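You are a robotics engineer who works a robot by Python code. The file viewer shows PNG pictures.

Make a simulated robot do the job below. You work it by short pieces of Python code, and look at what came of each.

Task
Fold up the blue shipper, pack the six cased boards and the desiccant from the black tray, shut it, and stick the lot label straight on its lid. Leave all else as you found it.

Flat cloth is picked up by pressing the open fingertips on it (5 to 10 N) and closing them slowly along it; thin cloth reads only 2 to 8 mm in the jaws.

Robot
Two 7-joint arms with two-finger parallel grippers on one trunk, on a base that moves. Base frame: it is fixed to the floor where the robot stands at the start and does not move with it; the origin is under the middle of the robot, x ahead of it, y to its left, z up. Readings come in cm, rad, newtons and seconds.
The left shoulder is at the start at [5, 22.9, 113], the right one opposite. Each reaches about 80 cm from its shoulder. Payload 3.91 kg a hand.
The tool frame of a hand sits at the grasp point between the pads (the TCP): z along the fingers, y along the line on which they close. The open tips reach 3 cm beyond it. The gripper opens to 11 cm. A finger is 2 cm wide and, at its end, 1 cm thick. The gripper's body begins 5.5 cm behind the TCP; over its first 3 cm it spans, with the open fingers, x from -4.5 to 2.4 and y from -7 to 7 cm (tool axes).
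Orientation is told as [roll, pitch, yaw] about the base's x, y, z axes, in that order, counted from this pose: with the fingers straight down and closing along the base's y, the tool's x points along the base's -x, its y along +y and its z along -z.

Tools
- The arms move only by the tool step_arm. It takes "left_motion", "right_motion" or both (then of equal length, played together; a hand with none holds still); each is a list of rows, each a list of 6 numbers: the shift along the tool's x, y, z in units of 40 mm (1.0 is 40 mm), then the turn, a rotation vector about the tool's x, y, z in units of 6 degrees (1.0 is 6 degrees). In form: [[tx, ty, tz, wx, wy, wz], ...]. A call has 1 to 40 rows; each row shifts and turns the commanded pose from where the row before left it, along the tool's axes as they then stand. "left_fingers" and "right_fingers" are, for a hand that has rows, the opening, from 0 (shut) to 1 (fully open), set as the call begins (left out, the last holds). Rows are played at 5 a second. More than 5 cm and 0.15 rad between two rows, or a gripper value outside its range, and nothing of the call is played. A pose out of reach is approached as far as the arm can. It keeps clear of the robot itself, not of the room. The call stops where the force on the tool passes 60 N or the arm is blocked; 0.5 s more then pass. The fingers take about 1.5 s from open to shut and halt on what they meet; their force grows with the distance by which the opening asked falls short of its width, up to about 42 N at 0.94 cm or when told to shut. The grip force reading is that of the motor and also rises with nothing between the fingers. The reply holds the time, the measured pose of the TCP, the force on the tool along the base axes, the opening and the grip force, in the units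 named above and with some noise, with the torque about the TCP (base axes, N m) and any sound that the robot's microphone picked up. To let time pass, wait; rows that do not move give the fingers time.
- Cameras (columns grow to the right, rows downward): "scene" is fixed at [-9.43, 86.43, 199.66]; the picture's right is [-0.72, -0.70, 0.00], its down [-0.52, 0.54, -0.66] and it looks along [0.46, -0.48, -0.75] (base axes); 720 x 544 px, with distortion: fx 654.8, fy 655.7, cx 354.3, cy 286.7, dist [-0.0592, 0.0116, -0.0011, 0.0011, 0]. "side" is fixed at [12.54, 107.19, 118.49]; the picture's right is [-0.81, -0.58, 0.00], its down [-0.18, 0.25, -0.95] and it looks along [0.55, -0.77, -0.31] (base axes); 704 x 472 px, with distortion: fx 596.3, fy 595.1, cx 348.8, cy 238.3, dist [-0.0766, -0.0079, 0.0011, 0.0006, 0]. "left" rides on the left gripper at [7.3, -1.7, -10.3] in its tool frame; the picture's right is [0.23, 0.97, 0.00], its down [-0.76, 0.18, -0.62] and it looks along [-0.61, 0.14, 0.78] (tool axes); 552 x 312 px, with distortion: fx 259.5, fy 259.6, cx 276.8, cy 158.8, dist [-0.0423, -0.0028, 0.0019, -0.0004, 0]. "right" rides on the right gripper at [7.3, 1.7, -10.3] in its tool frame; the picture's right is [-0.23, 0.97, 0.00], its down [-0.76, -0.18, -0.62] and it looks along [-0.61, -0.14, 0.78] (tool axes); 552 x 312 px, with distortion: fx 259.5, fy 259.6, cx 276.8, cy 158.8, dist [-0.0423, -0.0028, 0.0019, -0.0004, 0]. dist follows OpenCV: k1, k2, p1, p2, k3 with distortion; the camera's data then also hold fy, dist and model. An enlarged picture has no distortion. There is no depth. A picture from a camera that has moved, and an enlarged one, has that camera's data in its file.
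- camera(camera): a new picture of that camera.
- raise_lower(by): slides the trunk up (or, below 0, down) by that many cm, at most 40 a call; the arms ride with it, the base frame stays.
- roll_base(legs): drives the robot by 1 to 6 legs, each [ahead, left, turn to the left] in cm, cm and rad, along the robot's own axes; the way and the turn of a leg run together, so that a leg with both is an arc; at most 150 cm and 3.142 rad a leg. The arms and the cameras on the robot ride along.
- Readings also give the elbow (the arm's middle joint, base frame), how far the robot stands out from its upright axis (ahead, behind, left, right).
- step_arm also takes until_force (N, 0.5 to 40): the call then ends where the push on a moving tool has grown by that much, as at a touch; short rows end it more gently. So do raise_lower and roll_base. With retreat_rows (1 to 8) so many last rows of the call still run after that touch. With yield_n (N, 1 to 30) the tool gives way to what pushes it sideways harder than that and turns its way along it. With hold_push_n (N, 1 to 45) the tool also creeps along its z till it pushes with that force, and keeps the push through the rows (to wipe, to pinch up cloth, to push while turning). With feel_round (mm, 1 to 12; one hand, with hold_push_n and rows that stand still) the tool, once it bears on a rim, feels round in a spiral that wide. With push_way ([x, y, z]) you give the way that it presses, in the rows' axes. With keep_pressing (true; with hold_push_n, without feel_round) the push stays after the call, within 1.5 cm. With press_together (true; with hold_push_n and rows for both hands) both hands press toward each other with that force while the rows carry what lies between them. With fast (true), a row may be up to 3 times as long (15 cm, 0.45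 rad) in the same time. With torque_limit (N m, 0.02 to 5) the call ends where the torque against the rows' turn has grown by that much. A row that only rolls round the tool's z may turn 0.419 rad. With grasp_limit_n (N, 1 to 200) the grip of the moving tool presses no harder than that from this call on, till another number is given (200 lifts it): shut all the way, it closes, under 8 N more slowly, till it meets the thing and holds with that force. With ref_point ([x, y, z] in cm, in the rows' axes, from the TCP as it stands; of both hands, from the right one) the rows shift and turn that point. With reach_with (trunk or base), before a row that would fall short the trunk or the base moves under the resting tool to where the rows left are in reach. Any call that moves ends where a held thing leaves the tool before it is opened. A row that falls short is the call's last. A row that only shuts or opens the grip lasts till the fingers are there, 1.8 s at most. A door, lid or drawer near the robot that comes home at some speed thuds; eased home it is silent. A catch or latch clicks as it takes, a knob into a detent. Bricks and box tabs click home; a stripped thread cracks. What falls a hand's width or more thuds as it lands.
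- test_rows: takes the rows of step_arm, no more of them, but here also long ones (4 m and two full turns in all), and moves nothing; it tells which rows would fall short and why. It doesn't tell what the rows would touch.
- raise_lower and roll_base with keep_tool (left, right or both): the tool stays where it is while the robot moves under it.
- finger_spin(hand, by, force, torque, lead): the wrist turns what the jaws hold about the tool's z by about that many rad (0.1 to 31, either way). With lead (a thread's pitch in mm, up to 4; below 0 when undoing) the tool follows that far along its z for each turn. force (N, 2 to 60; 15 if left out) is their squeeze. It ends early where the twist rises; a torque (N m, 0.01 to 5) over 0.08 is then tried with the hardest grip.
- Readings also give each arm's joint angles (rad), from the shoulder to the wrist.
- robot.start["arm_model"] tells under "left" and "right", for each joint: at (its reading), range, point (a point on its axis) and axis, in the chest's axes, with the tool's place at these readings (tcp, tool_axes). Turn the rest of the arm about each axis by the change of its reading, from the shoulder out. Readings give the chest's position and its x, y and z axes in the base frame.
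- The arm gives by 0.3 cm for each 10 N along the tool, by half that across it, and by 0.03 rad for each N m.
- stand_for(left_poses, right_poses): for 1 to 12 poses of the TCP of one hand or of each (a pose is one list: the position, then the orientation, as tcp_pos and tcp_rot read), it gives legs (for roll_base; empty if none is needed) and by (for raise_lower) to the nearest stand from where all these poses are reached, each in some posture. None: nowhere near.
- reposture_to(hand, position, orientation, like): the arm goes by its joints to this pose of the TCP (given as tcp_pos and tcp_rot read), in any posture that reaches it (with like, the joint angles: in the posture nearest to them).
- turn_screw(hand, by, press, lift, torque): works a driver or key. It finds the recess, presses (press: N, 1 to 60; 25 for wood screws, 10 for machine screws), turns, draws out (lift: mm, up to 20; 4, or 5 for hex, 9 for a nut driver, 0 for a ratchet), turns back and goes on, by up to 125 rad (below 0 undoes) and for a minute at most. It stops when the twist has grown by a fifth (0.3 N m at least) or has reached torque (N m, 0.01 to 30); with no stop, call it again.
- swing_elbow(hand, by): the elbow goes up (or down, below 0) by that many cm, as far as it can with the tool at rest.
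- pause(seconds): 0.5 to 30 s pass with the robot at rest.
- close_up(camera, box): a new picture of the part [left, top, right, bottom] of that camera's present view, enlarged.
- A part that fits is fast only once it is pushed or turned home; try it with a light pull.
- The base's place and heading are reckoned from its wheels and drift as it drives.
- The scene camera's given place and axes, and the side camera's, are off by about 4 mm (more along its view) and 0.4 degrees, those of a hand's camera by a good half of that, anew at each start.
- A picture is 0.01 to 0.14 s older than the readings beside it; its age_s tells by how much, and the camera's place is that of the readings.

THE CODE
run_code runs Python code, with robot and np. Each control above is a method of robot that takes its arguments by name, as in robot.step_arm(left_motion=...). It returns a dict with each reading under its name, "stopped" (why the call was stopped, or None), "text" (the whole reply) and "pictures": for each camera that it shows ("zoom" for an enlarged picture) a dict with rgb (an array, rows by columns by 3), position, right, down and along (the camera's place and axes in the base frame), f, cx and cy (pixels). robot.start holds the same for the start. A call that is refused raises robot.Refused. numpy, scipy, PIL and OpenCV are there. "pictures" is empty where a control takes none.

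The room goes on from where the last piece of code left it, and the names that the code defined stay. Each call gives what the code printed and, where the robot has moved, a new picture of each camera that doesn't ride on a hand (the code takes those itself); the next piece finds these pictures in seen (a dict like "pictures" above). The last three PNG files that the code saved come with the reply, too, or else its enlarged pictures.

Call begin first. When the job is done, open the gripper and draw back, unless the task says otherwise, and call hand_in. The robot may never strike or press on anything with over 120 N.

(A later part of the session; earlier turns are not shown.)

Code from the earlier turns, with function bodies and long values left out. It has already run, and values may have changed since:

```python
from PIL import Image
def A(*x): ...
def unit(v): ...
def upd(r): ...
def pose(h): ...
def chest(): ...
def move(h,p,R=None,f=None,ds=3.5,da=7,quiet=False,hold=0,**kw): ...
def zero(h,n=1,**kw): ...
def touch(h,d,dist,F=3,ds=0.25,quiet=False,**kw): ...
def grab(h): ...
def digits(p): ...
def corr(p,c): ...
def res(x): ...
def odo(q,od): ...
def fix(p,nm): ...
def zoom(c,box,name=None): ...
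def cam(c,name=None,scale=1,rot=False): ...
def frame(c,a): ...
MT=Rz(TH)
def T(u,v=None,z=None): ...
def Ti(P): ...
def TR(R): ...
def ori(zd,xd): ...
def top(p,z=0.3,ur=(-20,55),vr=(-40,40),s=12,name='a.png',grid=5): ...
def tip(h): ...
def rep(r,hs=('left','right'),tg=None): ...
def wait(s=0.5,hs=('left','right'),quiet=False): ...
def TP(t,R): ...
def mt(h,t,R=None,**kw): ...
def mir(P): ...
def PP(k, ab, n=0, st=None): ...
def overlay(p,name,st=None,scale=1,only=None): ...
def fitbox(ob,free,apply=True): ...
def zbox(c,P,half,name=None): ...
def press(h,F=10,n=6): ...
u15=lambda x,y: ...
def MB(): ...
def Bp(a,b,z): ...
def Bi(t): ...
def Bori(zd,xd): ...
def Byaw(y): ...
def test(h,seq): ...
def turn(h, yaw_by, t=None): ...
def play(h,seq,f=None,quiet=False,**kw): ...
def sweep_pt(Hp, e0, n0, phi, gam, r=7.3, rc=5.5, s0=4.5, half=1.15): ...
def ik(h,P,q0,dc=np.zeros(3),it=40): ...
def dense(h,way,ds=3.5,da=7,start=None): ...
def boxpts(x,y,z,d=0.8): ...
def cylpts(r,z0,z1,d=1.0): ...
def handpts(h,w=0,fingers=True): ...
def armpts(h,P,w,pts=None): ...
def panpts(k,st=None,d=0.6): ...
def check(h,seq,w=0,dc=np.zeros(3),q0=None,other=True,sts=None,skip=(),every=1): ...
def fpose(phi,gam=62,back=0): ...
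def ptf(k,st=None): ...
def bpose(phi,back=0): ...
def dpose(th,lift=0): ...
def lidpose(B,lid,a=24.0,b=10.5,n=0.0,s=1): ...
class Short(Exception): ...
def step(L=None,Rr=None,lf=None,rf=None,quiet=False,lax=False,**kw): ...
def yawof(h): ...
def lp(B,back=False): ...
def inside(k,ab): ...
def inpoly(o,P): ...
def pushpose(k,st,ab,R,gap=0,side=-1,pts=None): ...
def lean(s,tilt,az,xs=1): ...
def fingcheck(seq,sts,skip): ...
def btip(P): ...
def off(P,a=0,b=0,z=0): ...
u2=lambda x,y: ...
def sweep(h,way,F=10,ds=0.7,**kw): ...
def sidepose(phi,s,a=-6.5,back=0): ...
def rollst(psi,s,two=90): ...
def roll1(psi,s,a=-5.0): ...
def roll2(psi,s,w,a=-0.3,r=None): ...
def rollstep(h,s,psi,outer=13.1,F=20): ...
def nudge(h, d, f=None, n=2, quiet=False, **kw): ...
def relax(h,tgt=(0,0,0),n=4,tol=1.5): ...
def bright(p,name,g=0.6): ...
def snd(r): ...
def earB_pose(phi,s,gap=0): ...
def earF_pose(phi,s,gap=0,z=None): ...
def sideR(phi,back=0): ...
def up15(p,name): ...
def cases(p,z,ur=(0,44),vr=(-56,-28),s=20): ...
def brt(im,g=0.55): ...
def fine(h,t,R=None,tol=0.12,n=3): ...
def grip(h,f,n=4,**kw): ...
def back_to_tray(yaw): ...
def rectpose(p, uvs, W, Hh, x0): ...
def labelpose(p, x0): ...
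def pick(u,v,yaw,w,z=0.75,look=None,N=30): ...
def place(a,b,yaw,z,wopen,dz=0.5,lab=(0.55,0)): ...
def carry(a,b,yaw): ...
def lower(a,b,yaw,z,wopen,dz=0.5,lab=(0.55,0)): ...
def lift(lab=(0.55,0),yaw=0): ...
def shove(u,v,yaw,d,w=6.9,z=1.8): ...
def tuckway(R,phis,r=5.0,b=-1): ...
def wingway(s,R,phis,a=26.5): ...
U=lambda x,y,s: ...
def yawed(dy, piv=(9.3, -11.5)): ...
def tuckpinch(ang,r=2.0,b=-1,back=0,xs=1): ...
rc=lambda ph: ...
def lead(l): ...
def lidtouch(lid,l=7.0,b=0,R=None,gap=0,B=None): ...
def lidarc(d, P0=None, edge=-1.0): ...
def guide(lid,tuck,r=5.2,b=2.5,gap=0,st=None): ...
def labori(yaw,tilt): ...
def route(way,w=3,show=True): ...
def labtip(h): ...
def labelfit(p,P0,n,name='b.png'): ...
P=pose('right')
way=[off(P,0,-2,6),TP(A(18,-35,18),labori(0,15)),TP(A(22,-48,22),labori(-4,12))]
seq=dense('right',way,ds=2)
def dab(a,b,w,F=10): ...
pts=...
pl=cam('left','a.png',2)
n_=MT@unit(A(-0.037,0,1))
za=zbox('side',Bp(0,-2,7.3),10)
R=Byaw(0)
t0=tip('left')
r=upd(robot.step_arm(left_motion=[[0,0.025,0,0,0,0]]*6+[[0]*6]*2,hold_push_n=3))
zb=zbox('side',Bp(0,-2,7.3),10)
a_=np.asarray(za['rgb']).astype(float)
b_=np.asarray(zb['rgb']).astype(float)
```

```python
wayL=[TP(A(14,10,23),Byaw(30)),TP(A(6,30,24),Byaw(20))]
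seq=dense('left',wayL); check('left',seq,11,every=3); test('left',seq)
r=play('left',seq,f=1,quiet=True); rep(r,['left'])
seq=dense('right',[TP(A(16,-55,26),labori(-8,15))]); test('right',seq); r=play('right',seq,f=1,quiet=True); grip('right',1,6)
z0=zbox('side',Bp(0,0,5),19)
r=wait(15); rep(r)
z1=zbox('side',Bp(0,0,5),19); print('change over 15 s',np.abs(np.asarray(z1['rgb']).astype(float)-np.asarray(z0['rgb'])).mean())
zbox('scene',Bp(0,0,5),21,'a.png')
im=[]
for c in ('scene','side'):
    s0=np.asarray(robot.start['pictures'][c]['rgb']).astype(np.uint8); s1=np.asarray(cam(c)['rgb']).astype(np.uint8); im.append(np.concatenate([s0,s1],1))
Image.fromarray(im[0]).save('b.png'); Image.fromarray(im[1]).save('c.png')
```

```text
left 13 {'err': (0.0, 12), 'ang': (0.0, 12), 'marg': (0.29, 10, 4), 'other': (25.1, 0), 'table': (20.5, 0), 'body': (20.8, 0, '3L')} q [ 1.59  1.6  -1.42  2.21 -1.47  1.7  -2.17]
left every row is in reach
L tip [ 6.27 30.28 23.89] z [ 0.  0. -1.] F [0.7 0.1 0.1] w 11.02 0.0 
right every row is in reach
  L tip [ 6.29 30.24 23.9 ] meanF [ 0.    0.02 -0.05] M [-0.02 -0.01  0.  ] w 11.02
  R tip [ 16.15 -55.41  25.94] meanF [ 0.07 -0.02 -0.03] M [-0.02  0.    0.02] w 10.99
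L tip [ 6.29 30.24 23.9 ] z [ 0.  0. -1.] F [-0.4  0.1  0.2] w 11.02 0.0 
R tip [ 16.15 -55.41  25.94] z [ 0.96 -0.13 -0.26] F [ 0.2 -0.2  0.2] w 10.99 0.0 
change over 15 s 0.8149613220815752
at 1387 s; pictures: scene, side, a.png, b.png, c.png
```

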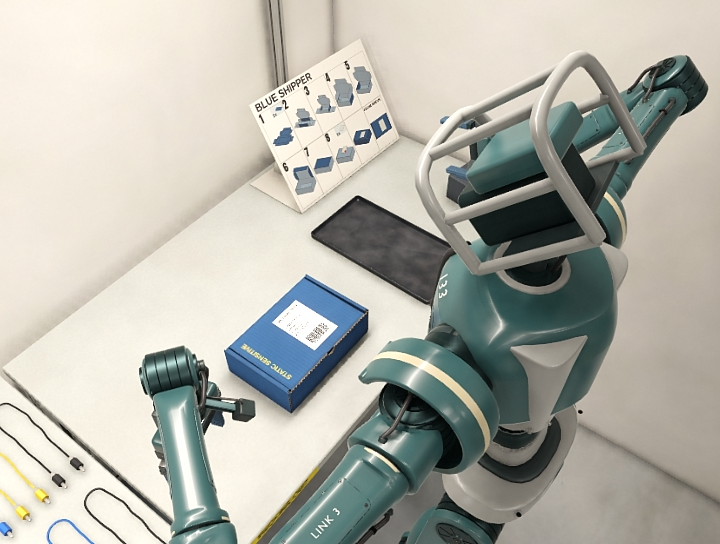

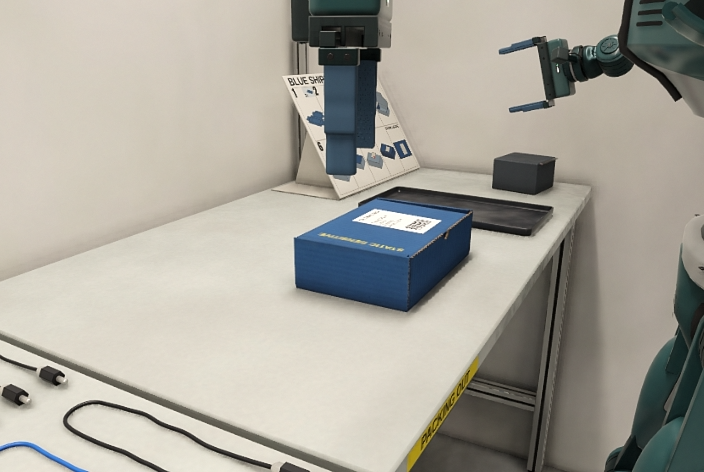

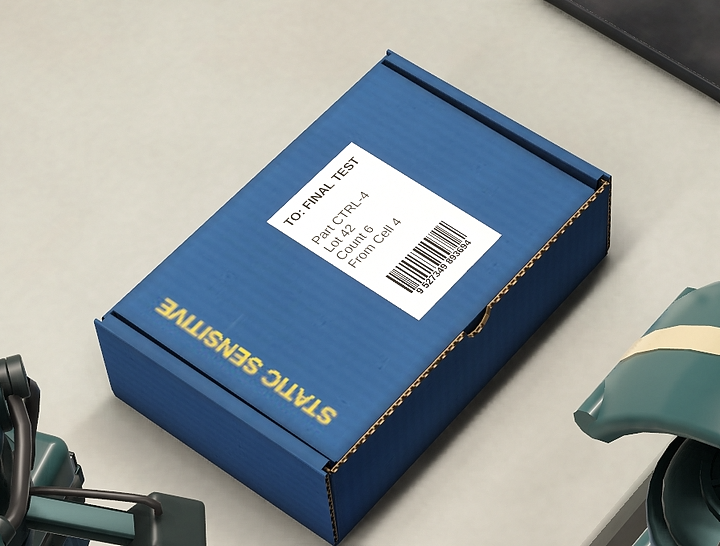

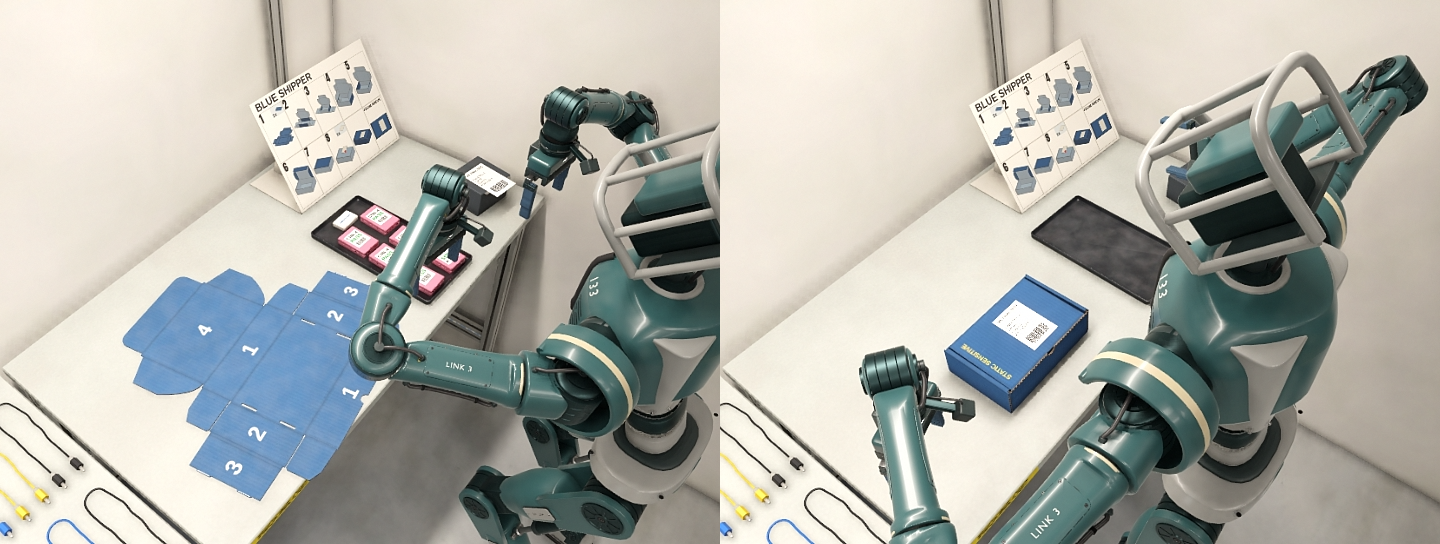

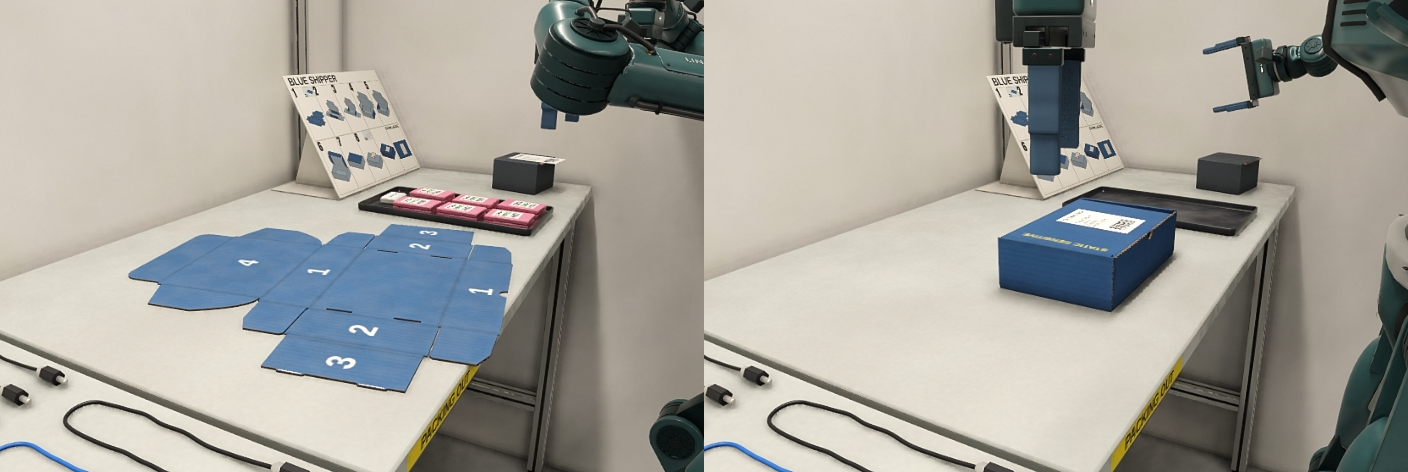

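Request:
hand_in()

```text
Handed in.
```

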